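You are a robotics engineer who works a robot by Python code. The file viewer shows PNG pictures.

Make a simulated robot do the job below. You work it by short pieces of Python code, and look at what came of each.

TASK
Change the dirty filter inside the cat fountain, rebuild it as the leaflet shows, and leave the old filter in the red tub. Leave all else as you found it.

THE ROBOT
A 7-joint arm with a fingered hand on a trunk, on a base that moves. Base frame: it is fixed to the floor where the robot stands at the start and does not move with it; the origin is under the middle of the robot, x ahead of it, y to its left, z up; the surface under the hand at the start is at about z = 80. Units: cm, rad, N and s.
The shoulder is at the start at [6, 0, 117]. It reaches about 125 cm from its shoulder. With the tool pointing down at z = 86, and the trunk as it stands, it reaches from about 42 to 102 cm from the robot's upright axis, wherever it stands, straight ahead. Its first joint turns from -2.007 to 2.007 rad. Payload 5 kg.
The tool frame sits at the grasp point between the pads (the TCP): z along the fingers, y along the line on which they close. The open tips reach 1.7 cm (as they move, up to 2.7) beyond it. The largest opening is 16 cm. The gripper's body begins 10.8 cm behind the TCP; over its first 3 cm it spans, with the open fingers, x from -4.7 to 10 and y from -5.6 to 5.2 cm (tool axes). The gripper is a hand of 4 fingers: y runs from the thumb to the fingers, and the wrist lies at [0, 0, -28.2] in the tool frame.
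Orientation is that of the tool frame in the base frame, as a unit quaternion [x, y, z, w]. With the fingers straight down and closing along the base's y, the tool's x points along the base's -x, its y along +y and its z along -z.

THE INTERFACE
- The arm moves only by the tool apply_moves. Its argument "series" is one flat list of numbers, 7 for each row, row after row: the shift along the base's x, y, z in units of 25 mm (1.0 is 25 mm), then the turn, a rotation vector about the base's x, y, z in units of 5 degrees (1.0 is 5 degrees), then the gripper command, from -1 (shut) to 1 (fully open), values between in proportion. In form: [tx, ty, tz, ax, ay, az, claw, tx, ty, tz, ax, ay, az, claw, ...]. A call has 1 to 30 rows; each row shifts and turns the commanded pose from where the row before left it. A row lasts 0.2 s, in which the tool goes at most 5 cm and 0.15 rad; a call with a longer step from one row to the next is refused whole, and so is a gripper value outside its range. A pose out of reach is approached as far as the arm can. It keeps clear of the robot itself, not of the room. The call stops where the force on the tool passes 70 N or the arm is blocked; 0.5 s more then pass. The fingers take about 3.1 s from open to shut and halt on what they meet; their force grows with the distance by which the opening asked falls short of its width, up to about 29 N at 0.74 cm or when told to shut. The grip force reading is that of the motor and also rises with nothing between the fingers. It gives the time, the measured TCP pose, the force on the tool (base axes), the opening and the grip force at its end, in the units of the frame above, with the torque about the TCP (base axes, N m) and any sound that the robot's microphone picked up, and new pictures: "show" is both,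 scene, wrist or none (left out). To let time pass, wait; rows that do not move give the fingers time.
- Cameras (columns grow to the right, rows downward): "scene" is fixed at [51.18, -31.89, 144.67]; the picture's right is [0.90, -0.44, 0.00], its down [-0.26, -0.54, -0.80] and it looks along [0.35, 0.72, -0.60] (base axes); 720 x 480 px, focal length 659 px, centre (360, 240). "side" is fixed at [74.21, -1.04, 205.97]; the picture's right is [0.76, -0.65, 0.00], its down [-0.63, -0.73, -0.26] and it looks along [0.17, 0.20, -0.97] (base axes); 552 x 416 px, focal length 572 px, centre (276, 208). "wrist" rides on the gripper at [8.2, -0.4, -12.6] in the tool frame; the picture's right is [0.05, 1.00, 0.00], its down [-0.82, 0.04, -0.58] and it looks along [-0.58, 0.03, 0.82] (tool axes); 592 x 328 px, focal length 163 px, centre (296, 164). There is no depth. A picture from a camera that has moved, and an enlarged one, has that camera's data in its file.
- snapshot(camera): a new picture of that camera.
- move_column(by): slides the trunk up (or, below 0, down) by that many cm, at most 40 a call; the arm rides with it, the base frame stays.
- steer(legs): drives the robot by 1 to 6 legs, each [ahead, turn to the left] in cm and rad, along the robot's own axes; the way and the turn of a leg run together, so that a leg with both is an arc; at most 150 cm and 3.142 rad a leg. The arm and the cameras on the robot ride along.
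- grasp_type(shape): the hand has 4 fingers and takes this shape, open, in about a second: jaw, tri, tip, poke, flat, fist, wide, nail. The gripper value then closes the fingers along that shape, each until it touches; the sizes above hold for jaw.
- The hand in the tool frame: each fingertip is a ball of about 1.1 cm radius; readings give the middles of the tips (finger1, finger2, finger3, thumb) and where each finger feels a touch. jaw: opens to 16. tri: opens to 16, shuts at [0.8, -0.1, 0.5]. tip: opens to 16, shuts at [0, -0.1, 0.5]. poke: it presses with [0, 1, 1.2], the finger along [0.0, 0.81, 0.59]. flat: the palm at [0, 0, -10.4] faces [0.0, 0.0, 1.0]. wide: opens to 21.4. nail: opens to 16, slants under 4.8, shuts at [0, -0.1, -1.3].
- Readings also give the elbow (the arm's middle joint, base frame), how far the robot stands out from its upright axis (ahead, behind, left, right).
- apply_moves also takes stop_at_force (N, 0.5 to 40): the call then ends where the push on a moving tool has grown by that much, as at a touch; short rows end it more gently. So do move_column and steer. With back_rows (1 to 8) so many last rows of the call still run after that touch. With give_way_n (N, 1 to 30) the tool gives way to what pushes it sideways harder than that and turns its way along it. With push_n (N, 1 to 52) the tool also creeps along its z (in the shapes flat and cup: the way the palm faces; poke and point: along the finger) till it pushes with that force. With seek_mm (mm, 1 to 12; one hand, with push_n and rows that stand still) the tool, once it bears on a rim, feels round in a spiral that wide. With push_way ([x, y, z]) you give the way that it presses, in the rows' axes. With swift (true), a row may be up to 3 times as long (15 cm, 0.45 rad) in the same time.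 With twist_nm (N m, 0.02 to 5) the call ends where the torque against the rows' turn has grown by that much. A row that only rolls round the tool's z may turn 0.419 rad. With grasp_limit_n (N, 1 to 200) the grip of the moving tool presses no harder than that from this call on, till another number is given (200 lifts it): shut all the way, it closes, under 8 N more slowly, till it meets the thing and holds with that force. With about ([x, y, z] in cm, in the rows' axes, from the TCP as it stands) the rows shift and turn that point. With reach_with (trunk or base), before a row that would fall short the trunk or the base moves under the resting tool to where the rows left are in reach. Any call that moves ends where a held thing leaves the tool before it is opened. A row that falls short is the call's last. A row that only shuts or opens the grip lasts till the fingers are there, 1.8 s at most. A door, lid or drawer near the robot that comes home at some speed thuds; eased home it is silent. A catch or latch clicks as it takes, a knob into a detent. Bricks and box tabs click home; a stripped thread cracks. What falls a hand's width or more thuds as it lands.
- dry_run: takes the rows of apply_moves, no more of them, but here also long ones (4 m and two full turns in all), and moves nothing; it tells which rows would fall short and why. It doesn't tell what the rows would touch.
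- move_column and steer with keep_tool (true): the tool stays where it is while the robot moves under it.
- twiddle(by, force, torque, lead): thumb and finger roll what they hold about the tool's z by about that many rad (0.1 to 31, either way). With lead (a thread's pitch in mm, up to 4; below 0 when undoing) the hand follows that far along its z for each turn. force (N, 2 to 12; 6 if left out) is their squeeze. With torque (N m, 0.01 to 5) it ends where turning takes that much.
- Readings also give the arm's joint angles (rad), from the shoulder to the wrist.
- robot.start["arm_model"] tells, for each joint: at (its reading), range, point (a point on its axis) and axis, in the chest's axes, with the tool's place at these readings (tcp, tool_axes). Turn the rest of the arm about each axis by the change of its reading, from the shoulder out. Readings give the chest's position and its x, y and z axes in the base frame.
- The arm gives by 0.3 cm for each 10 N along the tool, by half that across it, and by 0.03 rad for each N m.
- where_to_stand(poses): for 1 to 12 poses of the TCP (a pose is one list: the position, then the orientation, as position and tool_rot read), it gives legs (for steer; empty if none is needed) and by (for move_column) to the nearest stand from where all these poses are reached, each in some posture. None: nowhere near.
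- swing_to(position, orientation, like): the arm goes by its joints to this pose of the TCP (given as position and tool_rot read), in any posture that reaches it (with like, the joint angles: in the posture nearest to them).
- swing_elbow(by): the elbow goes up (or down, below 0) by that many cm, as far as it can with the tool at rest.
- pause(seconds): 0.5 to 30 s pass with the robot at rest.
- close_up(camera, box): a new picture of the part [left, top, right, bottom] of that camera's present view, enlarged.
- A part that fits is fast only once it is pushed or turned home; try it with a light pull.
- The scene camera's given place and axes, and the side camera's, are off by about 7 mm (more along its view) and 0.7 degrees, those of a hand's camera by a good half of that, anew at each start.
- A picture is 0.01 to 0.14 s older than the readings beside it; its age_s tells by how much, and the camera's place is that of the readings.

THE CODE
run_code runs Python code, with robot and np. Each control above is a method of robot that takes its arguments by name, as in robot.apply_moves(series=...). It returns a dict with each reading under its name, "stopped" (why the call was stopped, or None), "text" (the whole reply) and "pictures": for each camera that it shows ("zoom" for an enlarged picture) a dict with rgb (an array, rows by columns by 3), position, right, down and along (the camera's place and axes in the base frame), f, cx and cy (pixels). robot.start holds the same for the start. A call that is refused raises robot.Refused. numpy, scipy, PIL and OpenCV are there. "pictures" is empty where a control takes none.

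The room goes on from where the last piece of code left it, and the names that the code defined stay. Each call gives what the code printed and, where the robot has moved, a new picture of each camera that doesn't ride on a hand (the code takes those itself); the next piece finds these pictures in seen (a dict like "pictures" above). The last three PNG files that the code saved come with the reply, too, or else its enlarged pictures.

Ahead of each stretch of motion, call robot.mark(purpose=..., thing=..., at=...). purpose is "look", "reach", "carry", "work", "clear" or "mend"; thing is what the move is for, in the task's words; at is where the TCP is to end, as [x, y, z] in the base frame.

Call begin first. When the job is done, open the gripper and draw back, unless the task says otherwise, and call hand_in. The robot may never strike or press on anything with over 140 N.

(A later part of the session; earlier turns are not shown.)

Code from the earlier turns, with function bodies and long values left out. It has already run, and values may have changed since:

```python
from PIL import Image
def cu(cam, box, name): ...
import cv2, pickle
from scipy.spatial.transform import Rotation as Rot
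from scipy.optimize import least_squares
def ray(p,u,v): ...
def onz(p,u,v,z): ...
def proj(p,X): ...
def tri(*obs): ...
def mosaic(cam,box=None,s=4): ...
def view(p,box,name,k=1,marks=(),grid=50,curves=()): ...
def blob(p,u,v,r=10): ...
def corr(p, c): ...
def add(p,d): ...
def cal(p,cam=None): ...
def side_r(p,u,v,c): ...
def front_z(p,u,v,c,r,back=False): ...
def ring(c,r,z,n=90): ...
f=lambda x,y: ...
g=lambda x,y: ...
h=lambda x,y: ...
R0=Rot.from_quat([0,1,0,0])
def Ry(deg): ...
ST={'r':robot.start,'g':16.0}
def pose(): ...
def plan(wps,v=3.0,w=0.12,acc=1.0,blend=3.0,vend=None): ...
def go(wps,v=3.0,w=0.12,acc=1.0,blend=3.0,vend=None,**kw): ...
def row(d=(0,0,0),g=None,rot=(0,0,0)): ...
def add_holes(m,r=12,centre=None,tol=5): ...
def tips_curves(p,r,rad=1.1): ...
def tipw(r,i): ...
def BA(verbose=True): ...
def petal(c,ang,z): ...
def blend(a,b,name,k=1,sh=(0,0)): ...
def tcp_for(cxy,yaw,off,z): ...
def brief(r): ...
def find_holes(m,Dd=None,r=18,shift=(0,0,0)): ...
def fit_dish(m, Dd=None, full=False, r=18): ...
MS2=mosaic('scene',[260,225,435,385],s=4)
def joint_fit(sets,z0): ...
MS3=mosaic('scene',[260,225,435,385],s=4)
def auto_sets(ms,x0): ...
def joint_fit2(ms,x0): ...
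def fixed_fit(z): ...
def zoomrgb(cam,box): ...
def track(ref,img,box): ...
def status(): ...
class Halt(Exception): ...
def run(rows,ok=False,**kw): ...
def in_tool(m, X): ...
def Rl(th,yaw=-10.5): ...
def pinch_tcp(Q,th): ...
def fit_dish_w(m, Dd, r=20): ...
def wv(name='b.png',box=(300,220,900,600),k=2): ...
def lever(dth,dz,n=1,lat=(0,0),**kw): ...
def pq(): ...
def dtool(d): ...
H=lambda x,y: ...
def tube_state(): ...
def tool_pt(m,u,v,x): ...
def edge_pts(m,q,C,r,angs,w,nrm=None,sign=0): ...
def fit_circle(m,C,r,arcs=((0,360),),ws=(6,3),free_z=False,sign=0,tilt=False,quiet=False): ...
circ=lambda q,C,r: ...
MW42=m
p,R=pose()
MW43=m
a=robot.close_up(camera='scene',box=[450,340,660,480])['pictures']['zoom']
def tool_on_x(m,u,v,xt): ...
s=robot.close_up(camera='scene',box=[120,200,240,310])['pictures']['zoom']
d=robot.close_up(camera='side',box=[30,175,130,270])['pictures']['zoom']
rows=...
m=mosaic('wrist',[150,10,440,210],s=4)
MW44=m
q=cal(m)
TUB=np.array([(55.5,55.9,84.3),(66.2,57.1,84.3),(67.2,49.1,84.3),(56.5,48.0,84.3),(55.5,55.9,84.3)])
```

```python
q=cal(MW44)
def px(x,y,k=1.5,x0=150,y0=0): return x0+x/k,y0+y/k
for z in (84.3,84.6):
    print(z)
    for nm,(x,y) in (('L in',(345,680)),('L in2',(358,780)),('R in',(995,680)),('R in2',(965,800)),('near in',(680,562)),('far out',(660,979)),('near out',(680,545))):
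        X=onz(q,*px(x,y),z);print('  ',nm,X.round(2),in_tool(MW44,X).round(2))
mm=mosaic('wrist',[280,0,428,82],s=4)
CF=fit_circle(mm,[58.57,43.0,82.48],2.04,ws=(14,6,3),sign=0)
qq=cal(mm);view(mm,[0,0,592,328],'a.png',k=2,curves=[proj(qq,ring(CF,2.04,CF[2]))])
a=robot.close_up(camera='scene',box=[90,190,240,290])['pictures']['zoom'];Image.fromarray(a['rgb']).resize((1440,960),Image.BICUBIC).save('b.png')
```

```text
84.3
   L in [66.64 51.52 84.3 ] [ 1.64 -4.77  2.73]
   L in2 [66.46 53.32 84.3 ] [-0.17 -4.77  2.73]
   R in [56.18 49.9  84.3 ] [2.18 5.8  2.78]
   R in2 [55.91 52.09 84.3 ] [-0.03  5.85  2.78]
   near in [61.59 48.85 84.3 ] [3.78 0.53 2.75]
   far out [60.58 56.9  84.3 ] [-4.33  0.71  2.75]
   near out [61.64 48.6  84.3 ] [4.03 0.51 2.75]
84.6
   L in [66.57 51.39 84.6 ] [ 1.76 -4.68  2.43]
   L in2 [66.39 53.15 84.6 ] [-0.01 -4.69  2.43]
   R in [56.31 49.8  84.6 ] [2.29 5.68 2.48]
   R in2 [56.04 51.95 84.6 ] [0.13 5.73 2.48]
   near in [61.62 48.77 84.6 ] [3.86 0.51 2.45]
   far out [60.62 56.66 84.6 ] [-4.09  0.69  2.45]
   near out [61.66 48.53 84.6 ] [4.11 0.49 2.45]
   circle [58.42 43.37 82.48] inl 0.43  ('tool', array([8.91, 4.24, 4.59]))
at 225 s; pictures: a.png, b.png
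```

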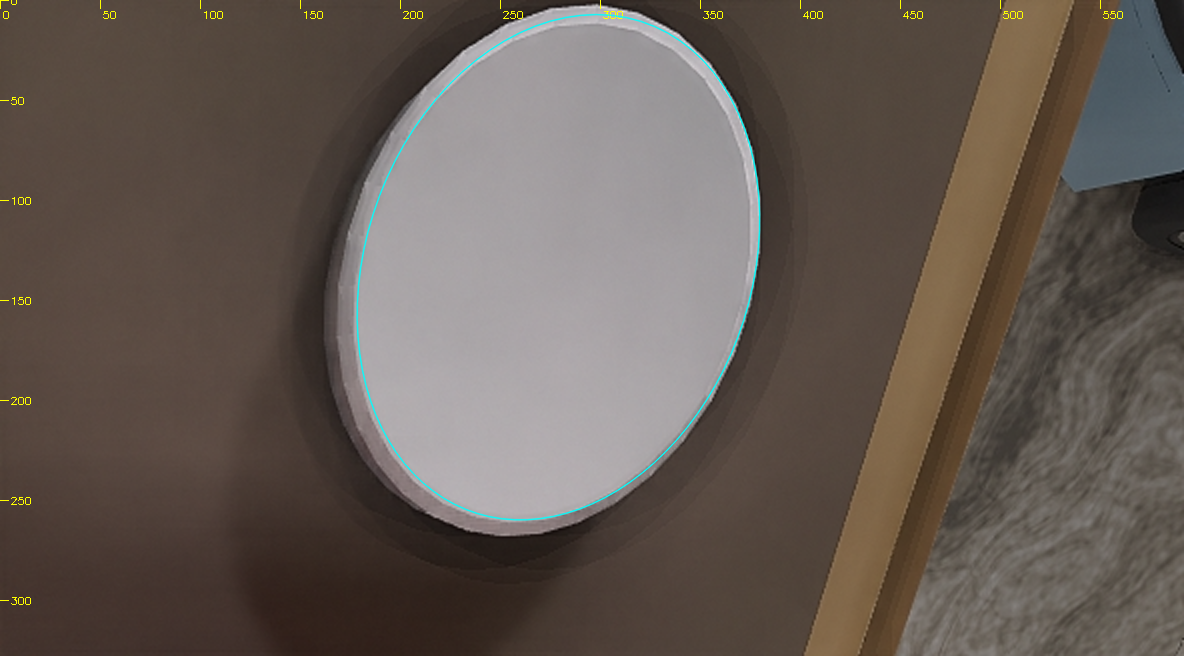

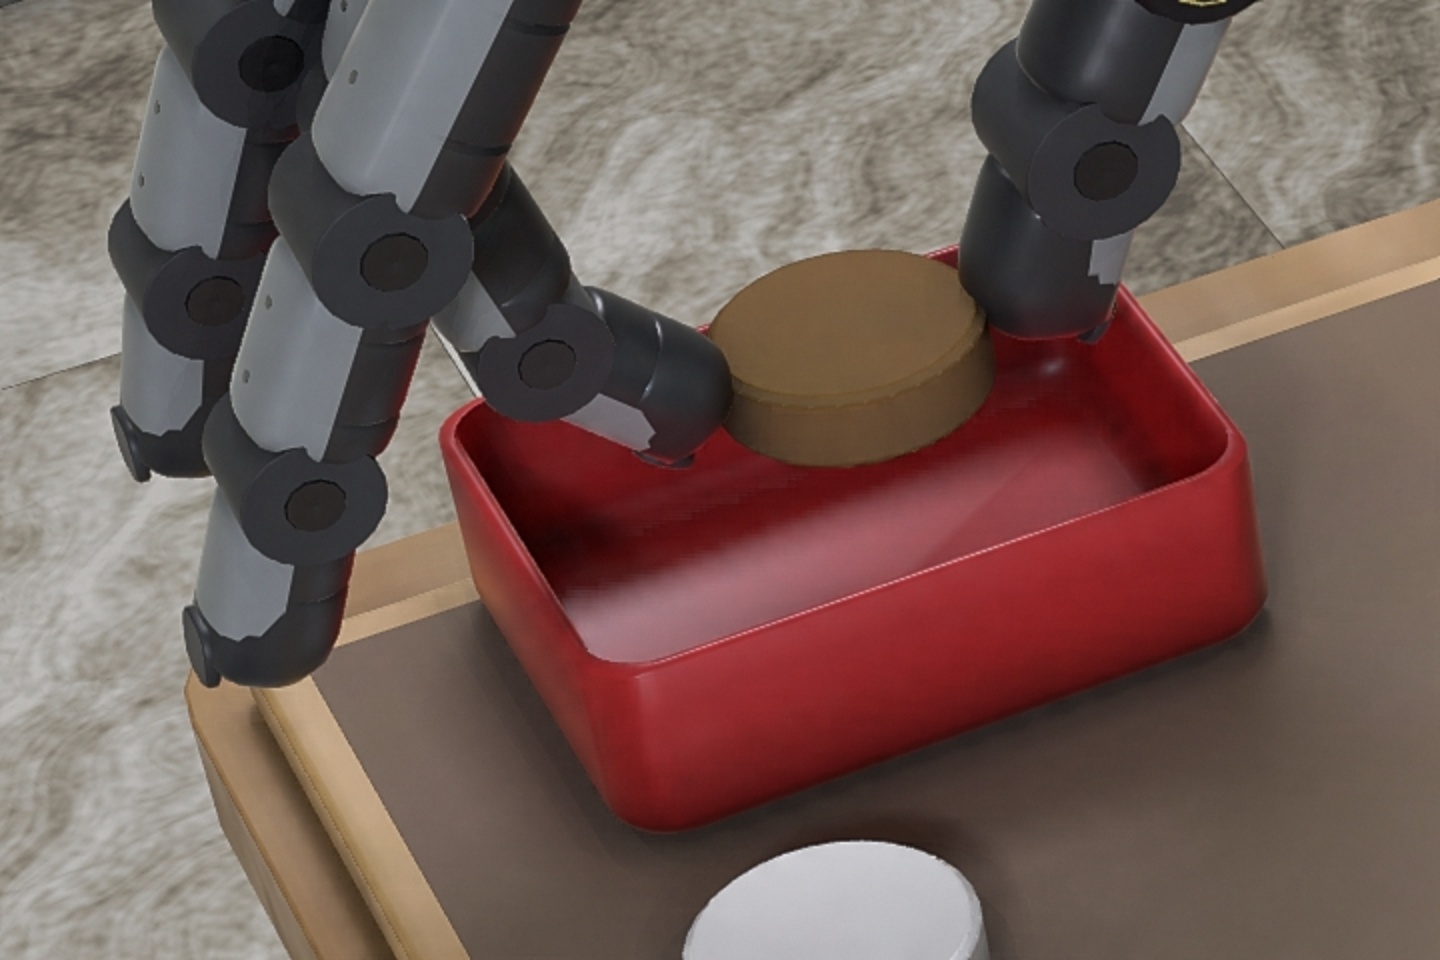

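```python
t1=dtool([-0.15,0.25,2.55]);tf=dtool([9.03,4.10,2.3])
go([(t1,96)],v=1.0)
robot.mark(purpose='clear',thing='dirty filter',at=[float(t1[0]),float(t1[1]),87.3])
run([row(g=4.8),row(g=4.8)],ok=True)
robot.mark(purpose='reach',thing='fresh filter',at=[float(tf[0]),float(tf[1]),83.0])
go([([t1[0],t1[1],88.0],96,4.8),([tf[0],tf[1],87.6],96,5.3),(tf,96,5.3)],v=2.5,blend=2.0)
m=wv('a.png',(250,200,950,640),2);MW45=m
C=fit_circle(m,[*dtool([-0.12,0.14,0])[:2],82.48],2.04,ws=(12,6,3))
q=cal(m);view(m,(250,200,950,640),'a.png',k=2,curves=[proj(q,ring(C,2.04,C[2]))])
```

```text
t 226.3 stop  pos [61.4, 52.67, 84.55] rot [ 0.13  0.13 95.91] F [-0.7, 0.3, 0.4] T [0.0, 0.0, 0.0] gap 4.03 gf 9.1
    {'touch': [None, [-0.09, 2.16, 0.56], None, [-0.2, -2.2, 0.58]]}
t 228.0 stop  pos [61.4, 52.67, 84.55] rot [ 0.13  0.13 95.91] F [-0.5, 0.3, 0.0] T [-0.01, 0.05, 0.03] gap 4.67 gf 0.0
    {'mean force': [-0.15, 0.05, -0.01], 'touch': [None, [-0.03, 5.31, -0.07], None, [0.0, -5.13, -0.05]]}
t 230.2 stop  pos [58.57, 43.05, 84.89] rot [-0.39  0.13 96.32] F [0.1, 1.0, 0.2] T [-0.05, 0.03, -0.04] gap 5.28 gf 0.0
   circle [58.47 43.25 82.48] inl 0.52  ('tool', array([-0.19,  0.09,  2.28]))
at 230 s; pictures: scene, side, a.png
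```

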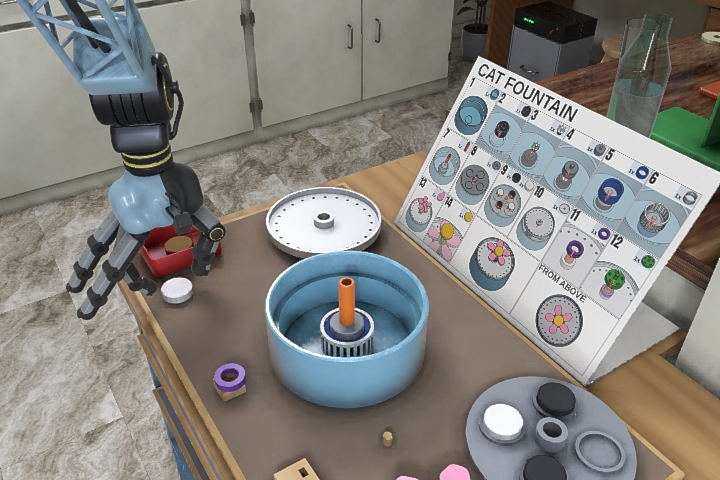

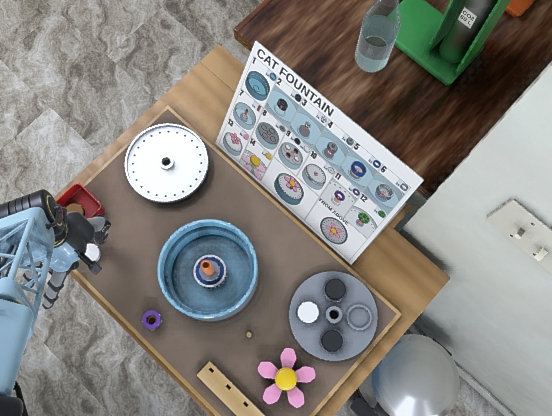

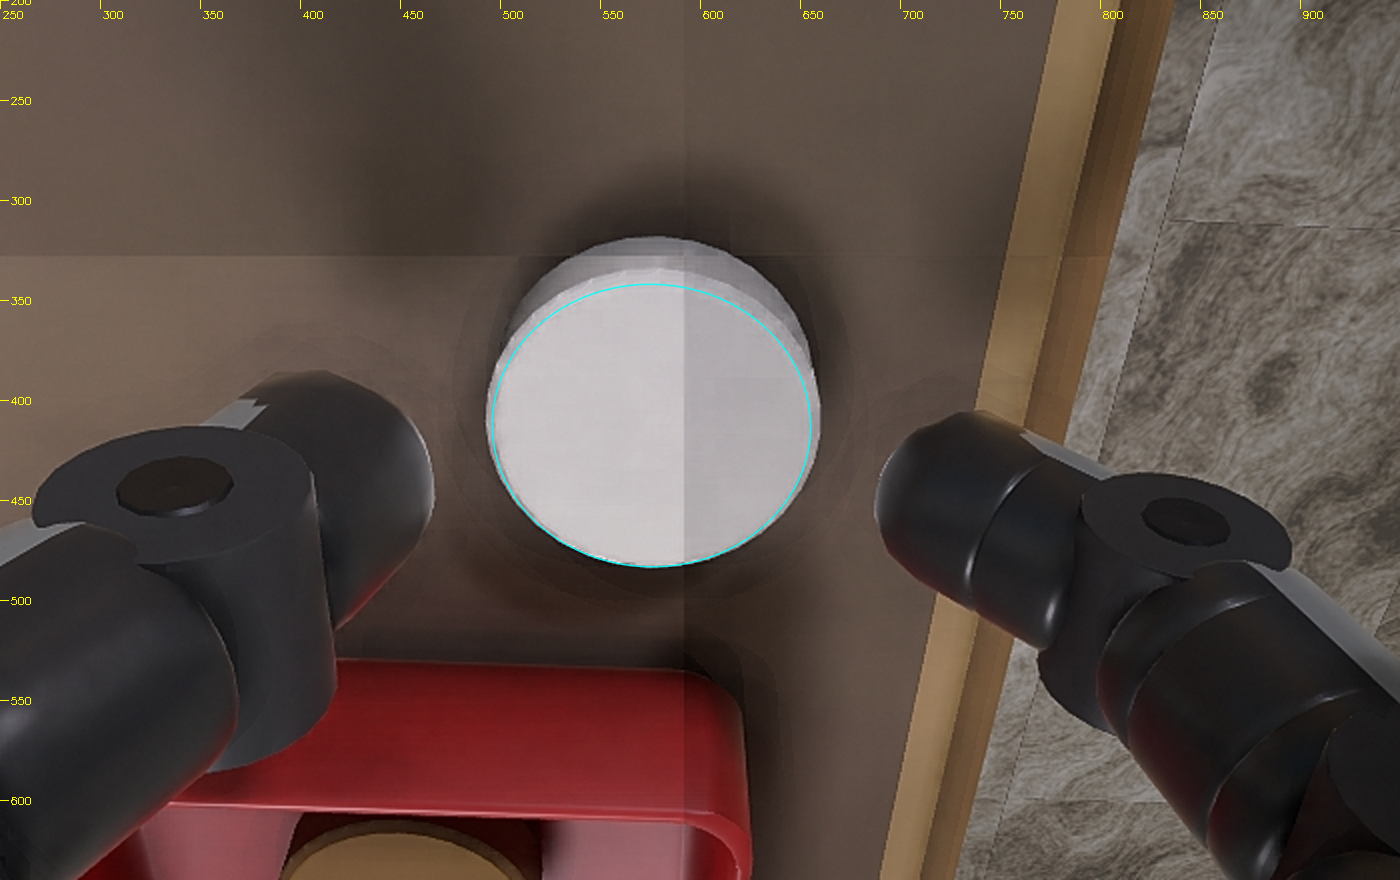

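```python
q=cal(MW45)
for z in (81.1,81.5):
    X=onz(q,250+957/2,200+470/2,z);print(z,X.round(2),in_tool(MW45,X).round(2))
RF=Rot.from_euler('z',96,degrees=True)*Rot.from_euler('x',0.8,degrees=True)*R0
t=dtool([-0.07,-0.05,1.78])
go([(t,RF,5.1)],v=0.6,stop_at_force=2.5)
print(ST['r']['fingertips'],ST['r']['touch'])
m=wv('a.png',(250,200,950,640),2);MW46=m
C=fit_circle(m,[*dtool([-0.12,0.14,0])[:2],82.48],2.04,ws=(8,5,3))
```

```text
81.1 [53.97 43.83 81.1 ] [-1.27  4.51  3.64]
81.5 [54.11 43.61 81.5 ] [-1.04  4.39  3.25]
t 231.4 stop  pos [58.51, 43.21, 83.02] rot [ 0.9   0.65 95.84] F [-0.3, -0.8, -0.3] T [-0.01, 0.02, 0.0] gap 5.21 gf 0.0
Traceback (most recent call last):
  File "code101", line 7, in <module>
    print(ST['r']['fingertips'],ST['r']['touch'])
                                ~~~~~~~^^^^^^^^^
KeyError: 'touch'
at 231 s; pictures: scene, side
```

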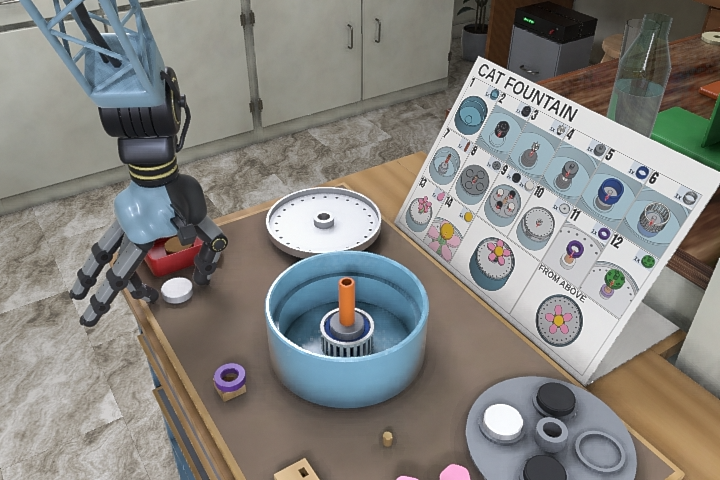

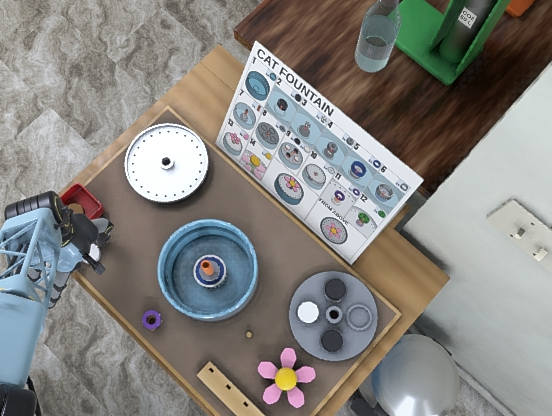

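```python
print(ST['r']['fingertips'])
m=wv('a.png',(250,200,950,640),2);MW46=m
C=fit_circle(m,[*dtool([-0.12,0.14,0])[:2],82.48],2.04,ws=(8,5,3))
C=fit_circle(m,C,2.04,ws=(3,2),free_z=True)
C=fit_circle(MW42,[94.05,-5.0,83.72],2.04,ws=(5,3,2),free_z=True)
blend(MW42['rgb'][300:580,400:760],m['rgb'][300:580,400:760],'b.png',3) if False else None
out=np.hstack([MW42['rgb'][300:580,400:760],m['rgb'][300:580,400:760]]);out=cv2.resize(out,None,fx=2,fy=2,interpolation=cv2.INTER_CUBIC)
for y in range(0,560,40): cv2.line(out,(0,y),(1440,y),(0,255,0),1)
Image.fromarray(out).save('b.png')
```

```text
[[3.05, 12.45, -1.38], [0.01, 3.58, 0.55], [-3.01, 12.38, -1.5], [-0.01, -3.75, 0.35]]
   circle [58.33 43.14 82.48] inl 0.66  ('tool', array([0.07, 0.11, 0.45]))
   circle [58.33 43.11 82.53] inl 0.68  ('tool', array([0.1 , 0.11, 0.4 ]))
   circle [94.04 -4.97 83.77] inl 0.62  ('tool', array([-0.17,  0.16,  0.48]))
at 231 s; pictures: a.png, b.png
```

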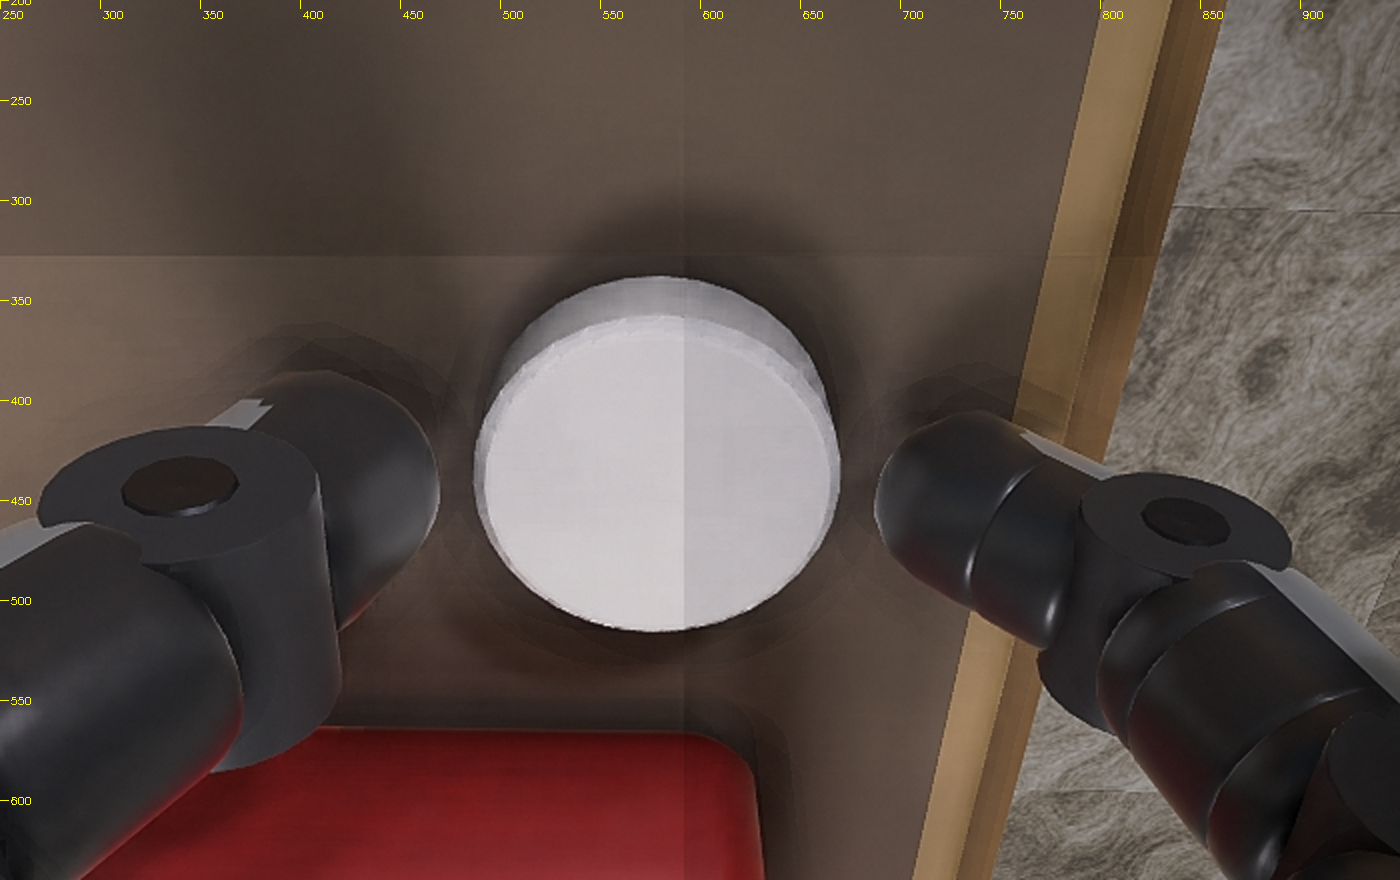

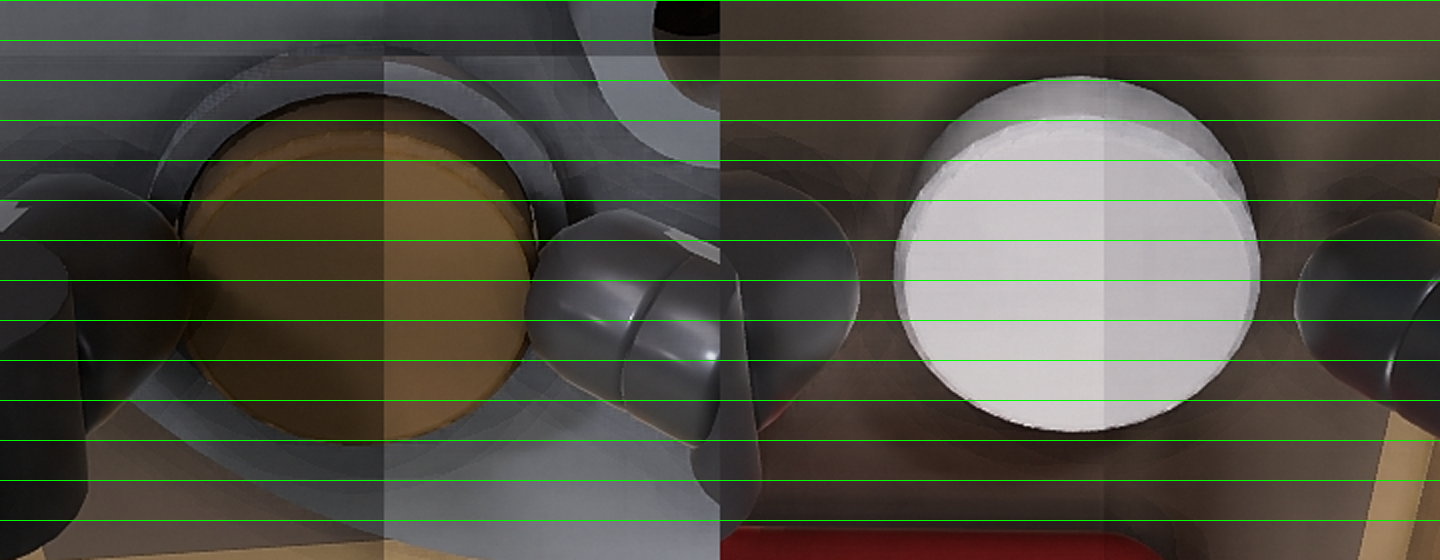

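```python
p,R=pose()
d=R.apply([0.1,0,0])
run([row((d[0],d[1],0),g=4.6),row(g=4.0),row(g=3.4),row(g=3.4)],ok=True,grasp_limit_n=9)
print(ST['r']['fingertips'],ST['r'].get('touch'))
m=wv('b.png',(250,200,950,640),2);MW47=m
C=fit_circle(m,[*dtool([-0.02,0.14,0])[:2],82.5],2.04,ws=(8,5,3),free_z=True)
assert ST['r']['finger_gap']>3.9 and ST['r']['grasp_force']>6
p,R=pose()
RP=Rot.from_euler('x',0.8,degrees=True)*R0
T=[93.94,-4.99,85.5]
robot.mark(purpose='carry',thing='fresh filter',at=[93.94,-4.99,84.3])
go([([p[0],p[1],90.5],Rot.from_euler('z',93,degrees=True)*RP),([64.0,35.5,97.0],Rot.from_euler('z',78,degrees=True)*RP),([88.0,4.0,96.5],Rot.from_euler('z',12,degrees=True)*RP),([T[0],T[1],91.0],RP),(T,RP)],v=4.5,w=0.14,blend=5,vend=0.6)
m=wv('a.png',(250,200,950,640),2);MW48=m
out=np.hstack([MW43['rgb'][240:580,400:760],m['rgb'][240:580,400:760]]);out=cv2.resize(out,None,fx=2,fy=2,interpolation=cv2.INTER_CUBIC)
for y in range(0,680,40): cv2.line(out,(0,y),(1440,y),(0,255,0),1)
Image.fromarray(out).save('c.png')
```

```text
t 233.5 stop  pos [58.52, 43.01, 82.98] rot [ 0.9   0.65 95.84] F [1.2, -1.3, 0.5] T [-0.02, -0.01, 0.0] gap 4.04 gf 9.5
    {'mean force': [0.1, -0.3, 0.0], 'touch': [None, [-0.15, 2.03, 0.7], None, [-0.24, -2.23, 0.57]]}
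[[3.0, 10.46, 0.01], [0.03, 2.88, 0.56], [-3.07, 10.43, -0.01], [0.01, -3.23, 0.47]] [None, [-0.15, 2.03, 0.7], None, [-0.24, -2.23, 0.57]]
   circle [58.44 42.71 82.97] inl 0.82  ('tool', array([ 0.27,  0.1 , -0.09]))
t 238.5 stop  pos [93.95, -4.95, 85.38] rot [ 0.57 -0.11  0.11] F [0.3, 0.0, -0.6] T [0.03, 0.03, -0.01] gap 4.01 gf 8.8
    {'touch': [None, [-0.15, 2.1, 0.75], None, [-0.27, -2.24, 0.72]]}
at 239 s; pictures: scene, side, b.png, a.png, c.png
```

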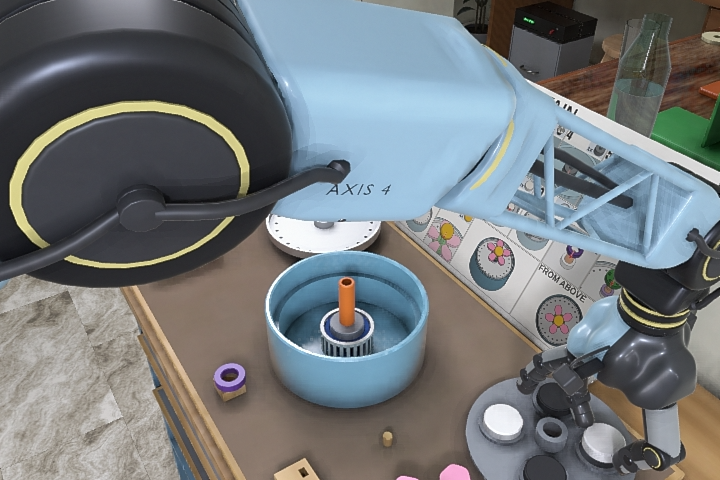

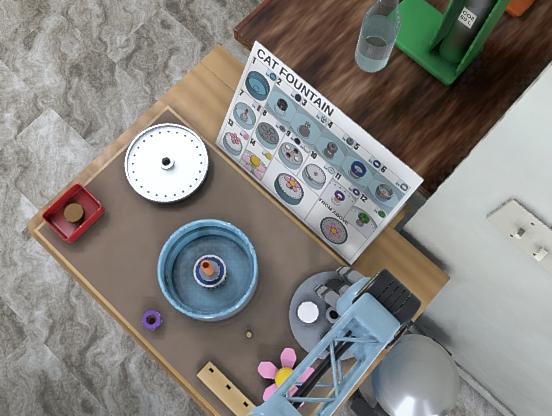

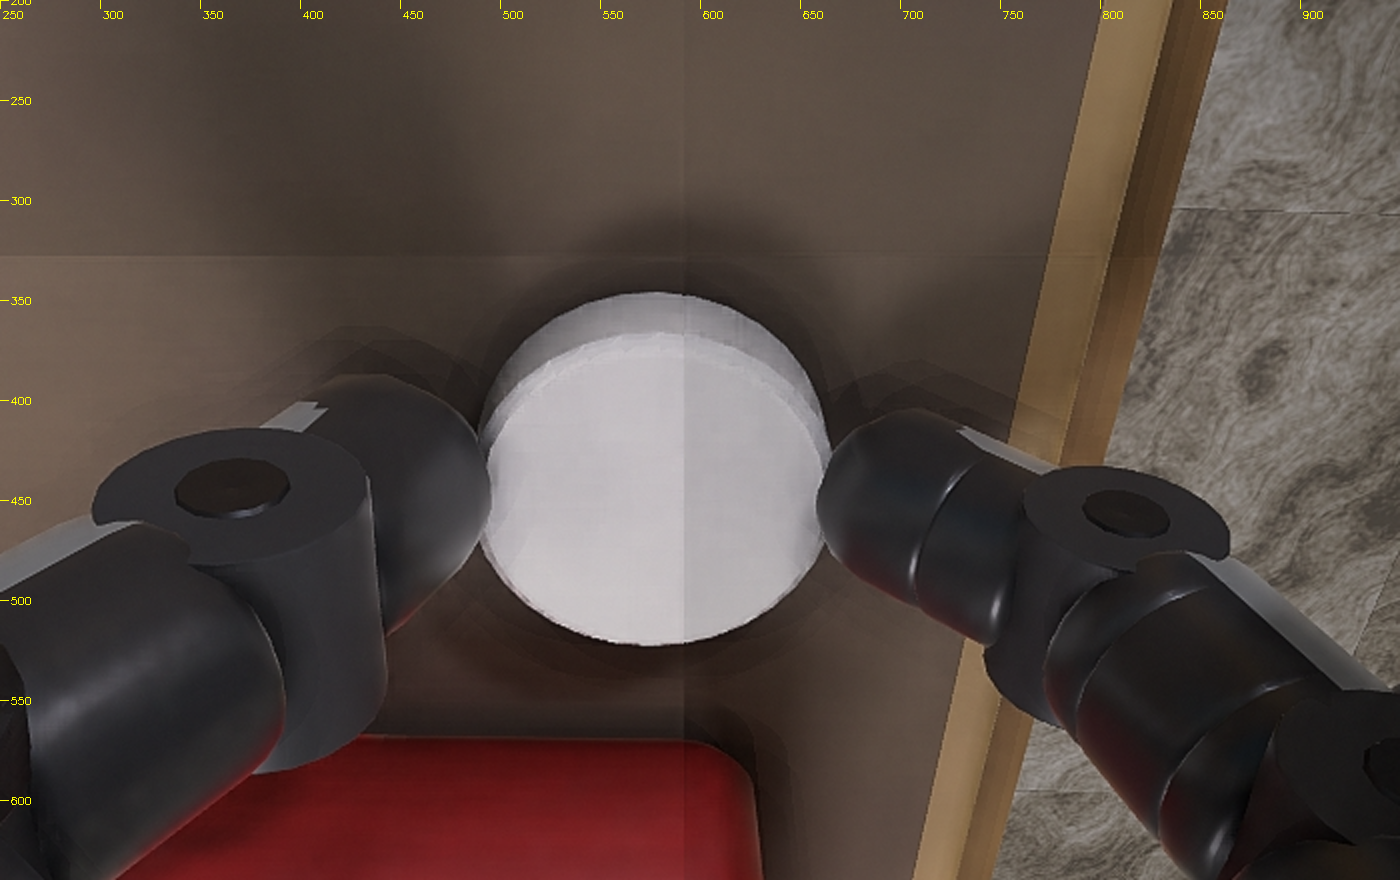

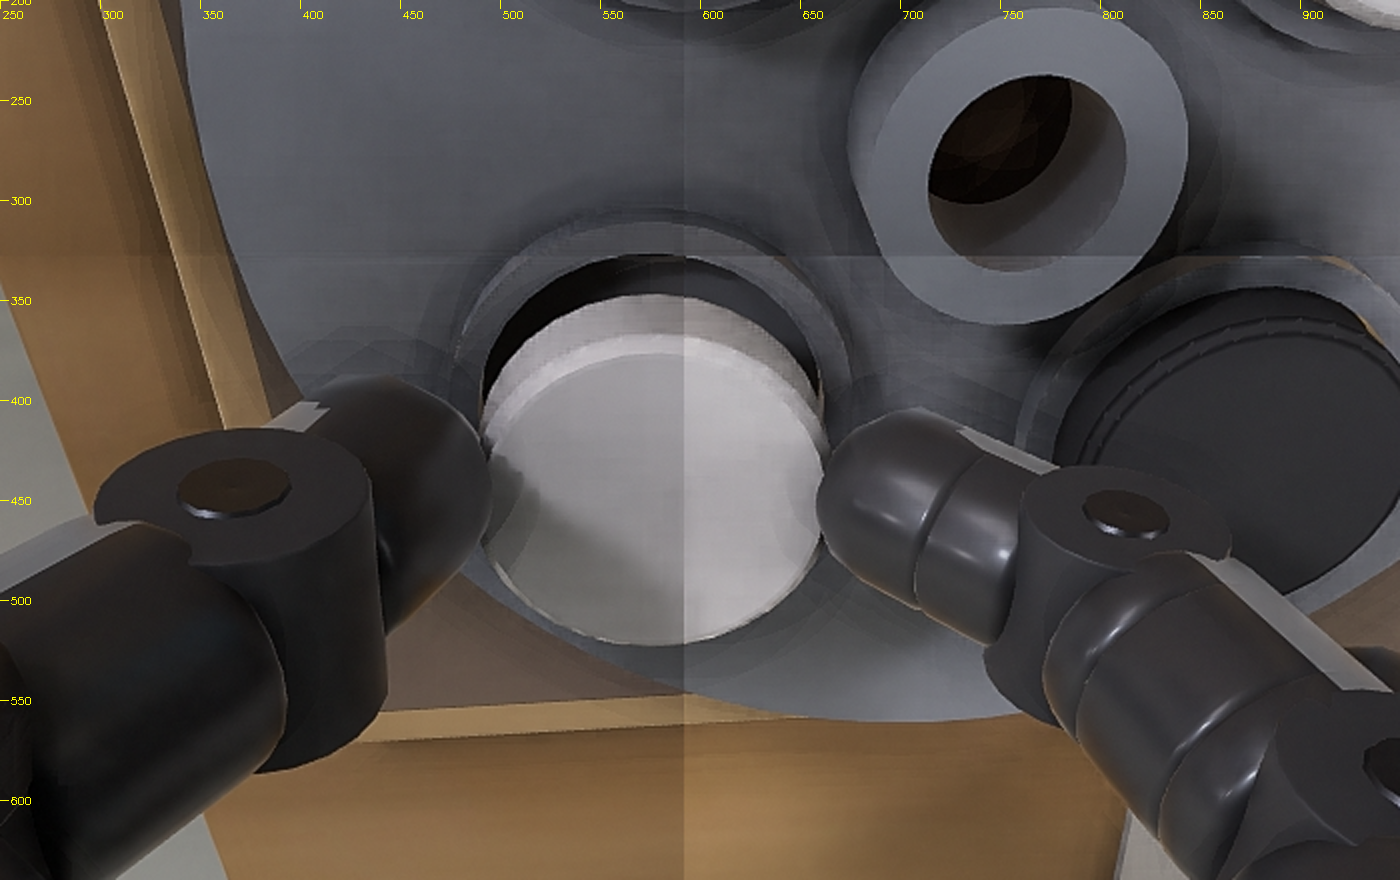

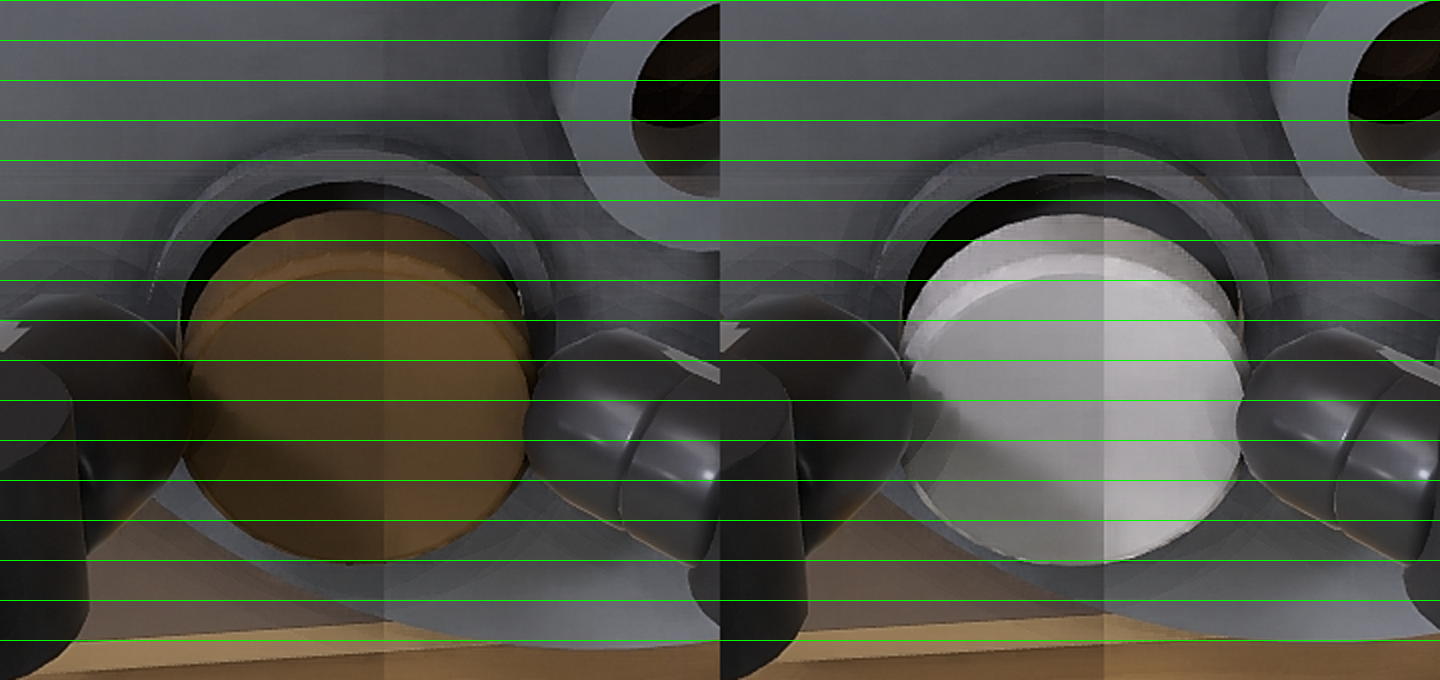

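```python
p,R=pose()
go([([p[0]-0.03,p[1]+0.02,84.1],None)],v=0.35,stop_at_force=3.5)
print(ST['r']['fingertips'],ST['r'].get('touch'))
m=wv('a.png',(250,200,950,640),2);MW49=m
out=np.hstack([MW42['rgb'][240:580,400:760],m['rgb'][240:580,400:760]]);out=cv2.resize(out,None,fx=2,fy=2,interpolation=cv2.INTER_CUBIC)
for y in range(0,680,40): cv2.line(out,(0,y),(1440,y),(0,255,0),1)
Image.fromarray(out).save('a.png')
a=robot.close_up(camera='scene',box=[520,380,670,480])['pictures']['zoom'];Image.fromarray(a['rgb']).resize((1440,960),Image.BICUBIC).save('b.png')
```

```text
t 240.1 stop stopped in row 4: the force on the tool changed by as much as was aske pos [93.96, -5.02, 84.32] rot [ 0.69 -0.11  0.11] F [0.4, -0.3, 0.9] T [0.03, 0.01, 0.02] gap 4.02 gf 9.5
    {'touch': [None, [-0.19, 2.19, 0.69], None, [-0.22, -2.16, 0.67]]}
[[2.96, 9.53, 0.31], [0.03, 2.88, 0.56], [-2.91, 9.43, 0.36], [0.01, -3.23, 0.47]] [None, [-0.19, 2.19, 0.69], None, [-0.22, -2.16, 0.67]]
at 240 s; pictures: scene, side, a.png, b.png
```

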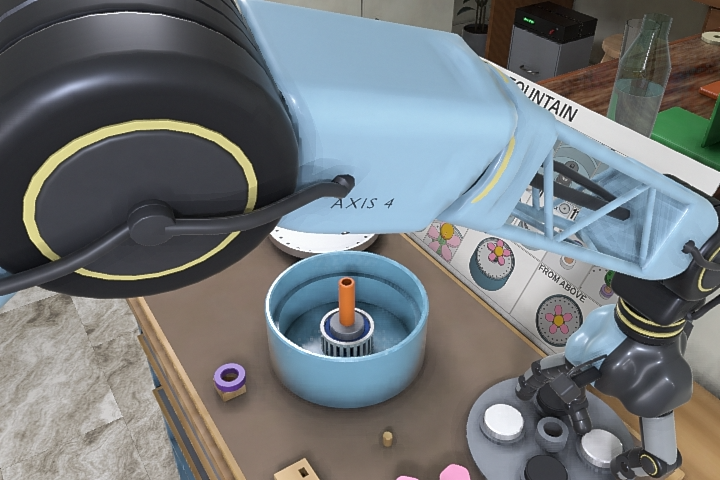

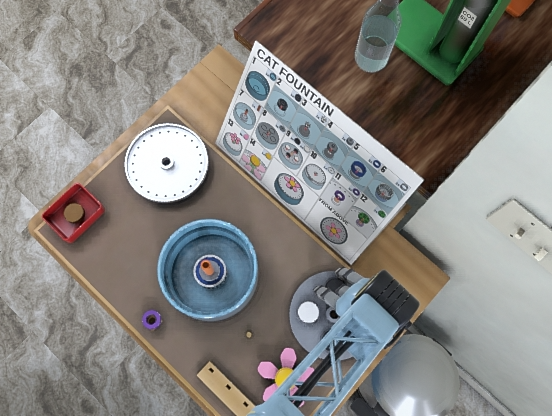

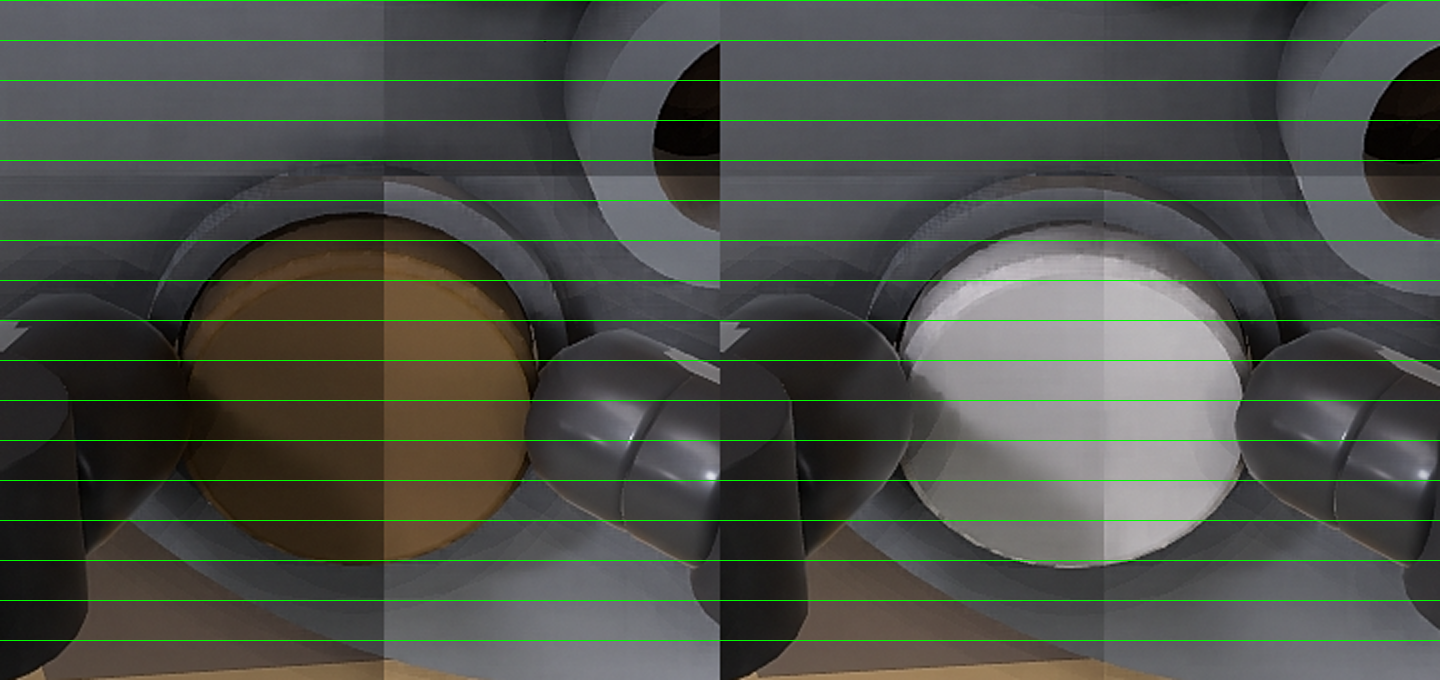

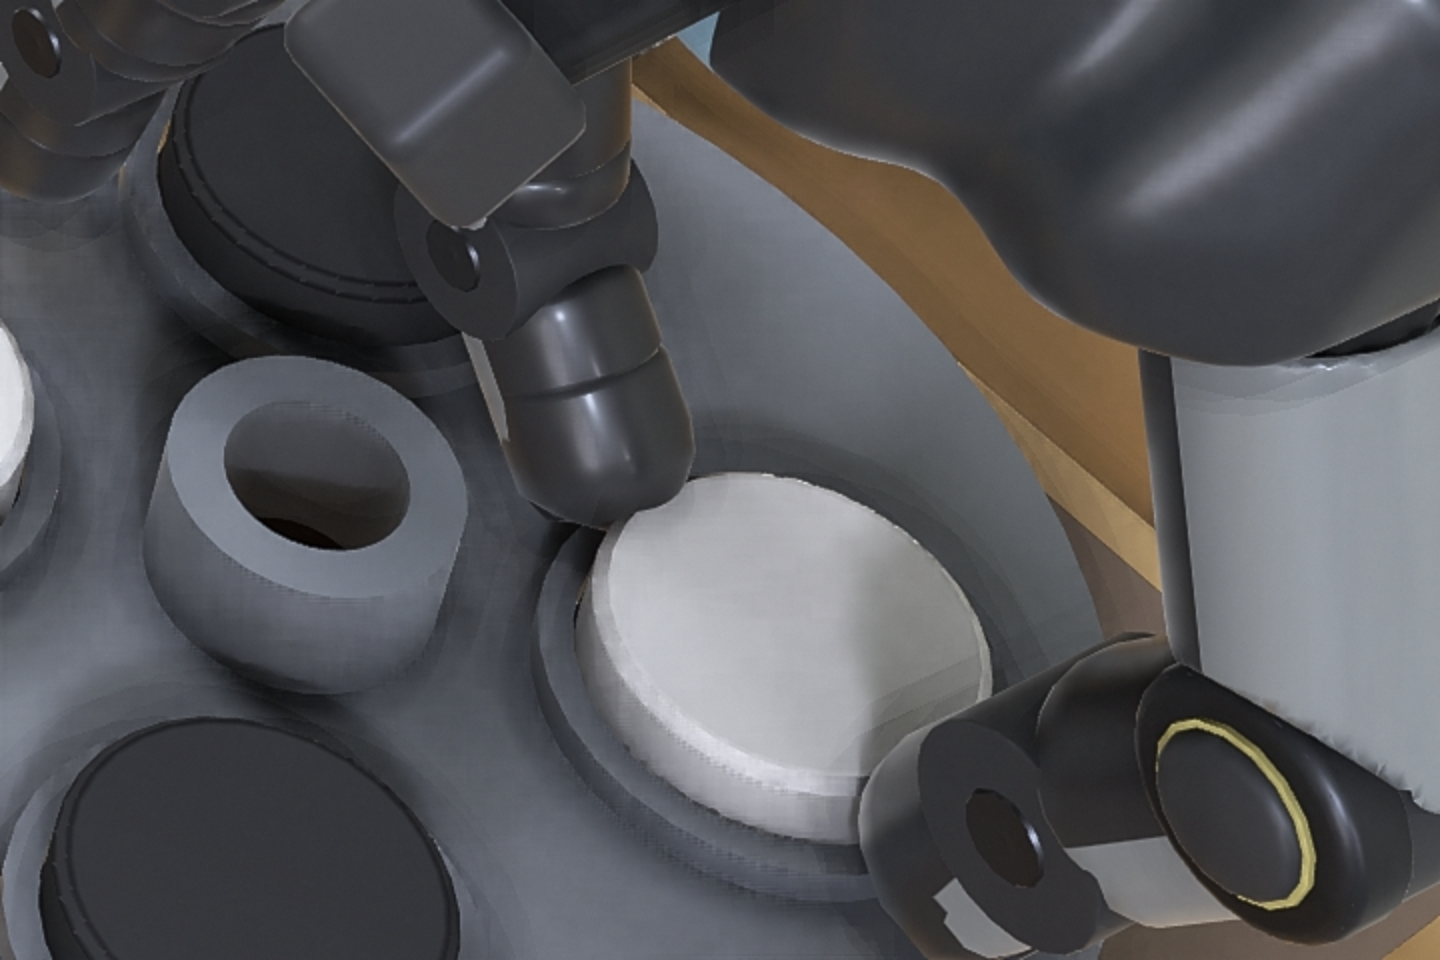

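```python
Image.fromarray(np.hstack([MS2['rgb'],MS3['rgb']])).save('a.png')
ms=mosaic('scene',[300,265,420,345],s=6);md=mosaic('side',[163,236,255,305],s=6)
ms2=mosaic('scene',[290,290,410,370],s=6)
MSP,MDP,MSP2=ms,md,ms2
def both(C,r,arcs_s=((0,360),),arcs_d=((0,360),),msx=None):
    # fit the centre and height of a level circle in both fixed cameras
    msx=msx or ms2
    C=np.array(C,float);x=np.r_[C,r]
    for w in (6,4,3):
        obs=[]
        for m_,arcs in ((msx,arcs_s),(md,arcs_d)):
            q=cal(m_);angs=np.radians(np.concatenate([np.arange(a,b,3.) for a,b in arcs]))
            E,_=edge_pts(m_,q,x[:3],x[3],angs,w);obs.append((q['position'],np.array([ray(q,*e)[1] for e in E])))
        def rs(x):
            out=[]
            for o,Ds in obs:
                X=o+Ds*((x[2]-o[2])/Ds[:,2])[:,None];out.append(np.linalg.norm(X[:,:2]-x[:2],axis=1)-x[3])
            return np.concatenate(out)
        s=least_squares(rs,x,loss='cauchy',f_scale=0.02);x=s.x
    print(x.round(2),'inl',np.mean(abs(s.fun)<0.03).round(2));return x
qs,qd=cal(ms2),cal(md)
cv=both([76.15,22.68,86.0],2.05,arcs_s=((110,380),),arcs_d=((130,380),))
cg=both([76.15,22.68,85.4],3.38,arcs_s=((100,400),))
cg2=both(cg[:3],3.0,arcs_s=((100,400),))
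tt=both([76.15,22.68,92.6],0.62,msx=ms)
view(ms2,[130,0,560,400],'b.png',k=3,curves=[proj(qs,ring(x[:2],x[3],x[2])) for x in (cv,cg,cg2)])
view(md,[120,60,440,380],'c.png',k=3,curves=[proj(qd,ring(x[:2],x[3],x[2])) for x in (cv,cg,cg2,tt)])
```

```text
[76.08 22.53 86.28  2.18] inl 0.72
[76.1  22.61 85.39  3.43] inl 0.93
[76.11 22.62 85.38  3.02] inl 1.0
[76.09 22.61 92.66  0.63] inl 0.94
at 240 s; pictures: a.png, b.png, c.png
```

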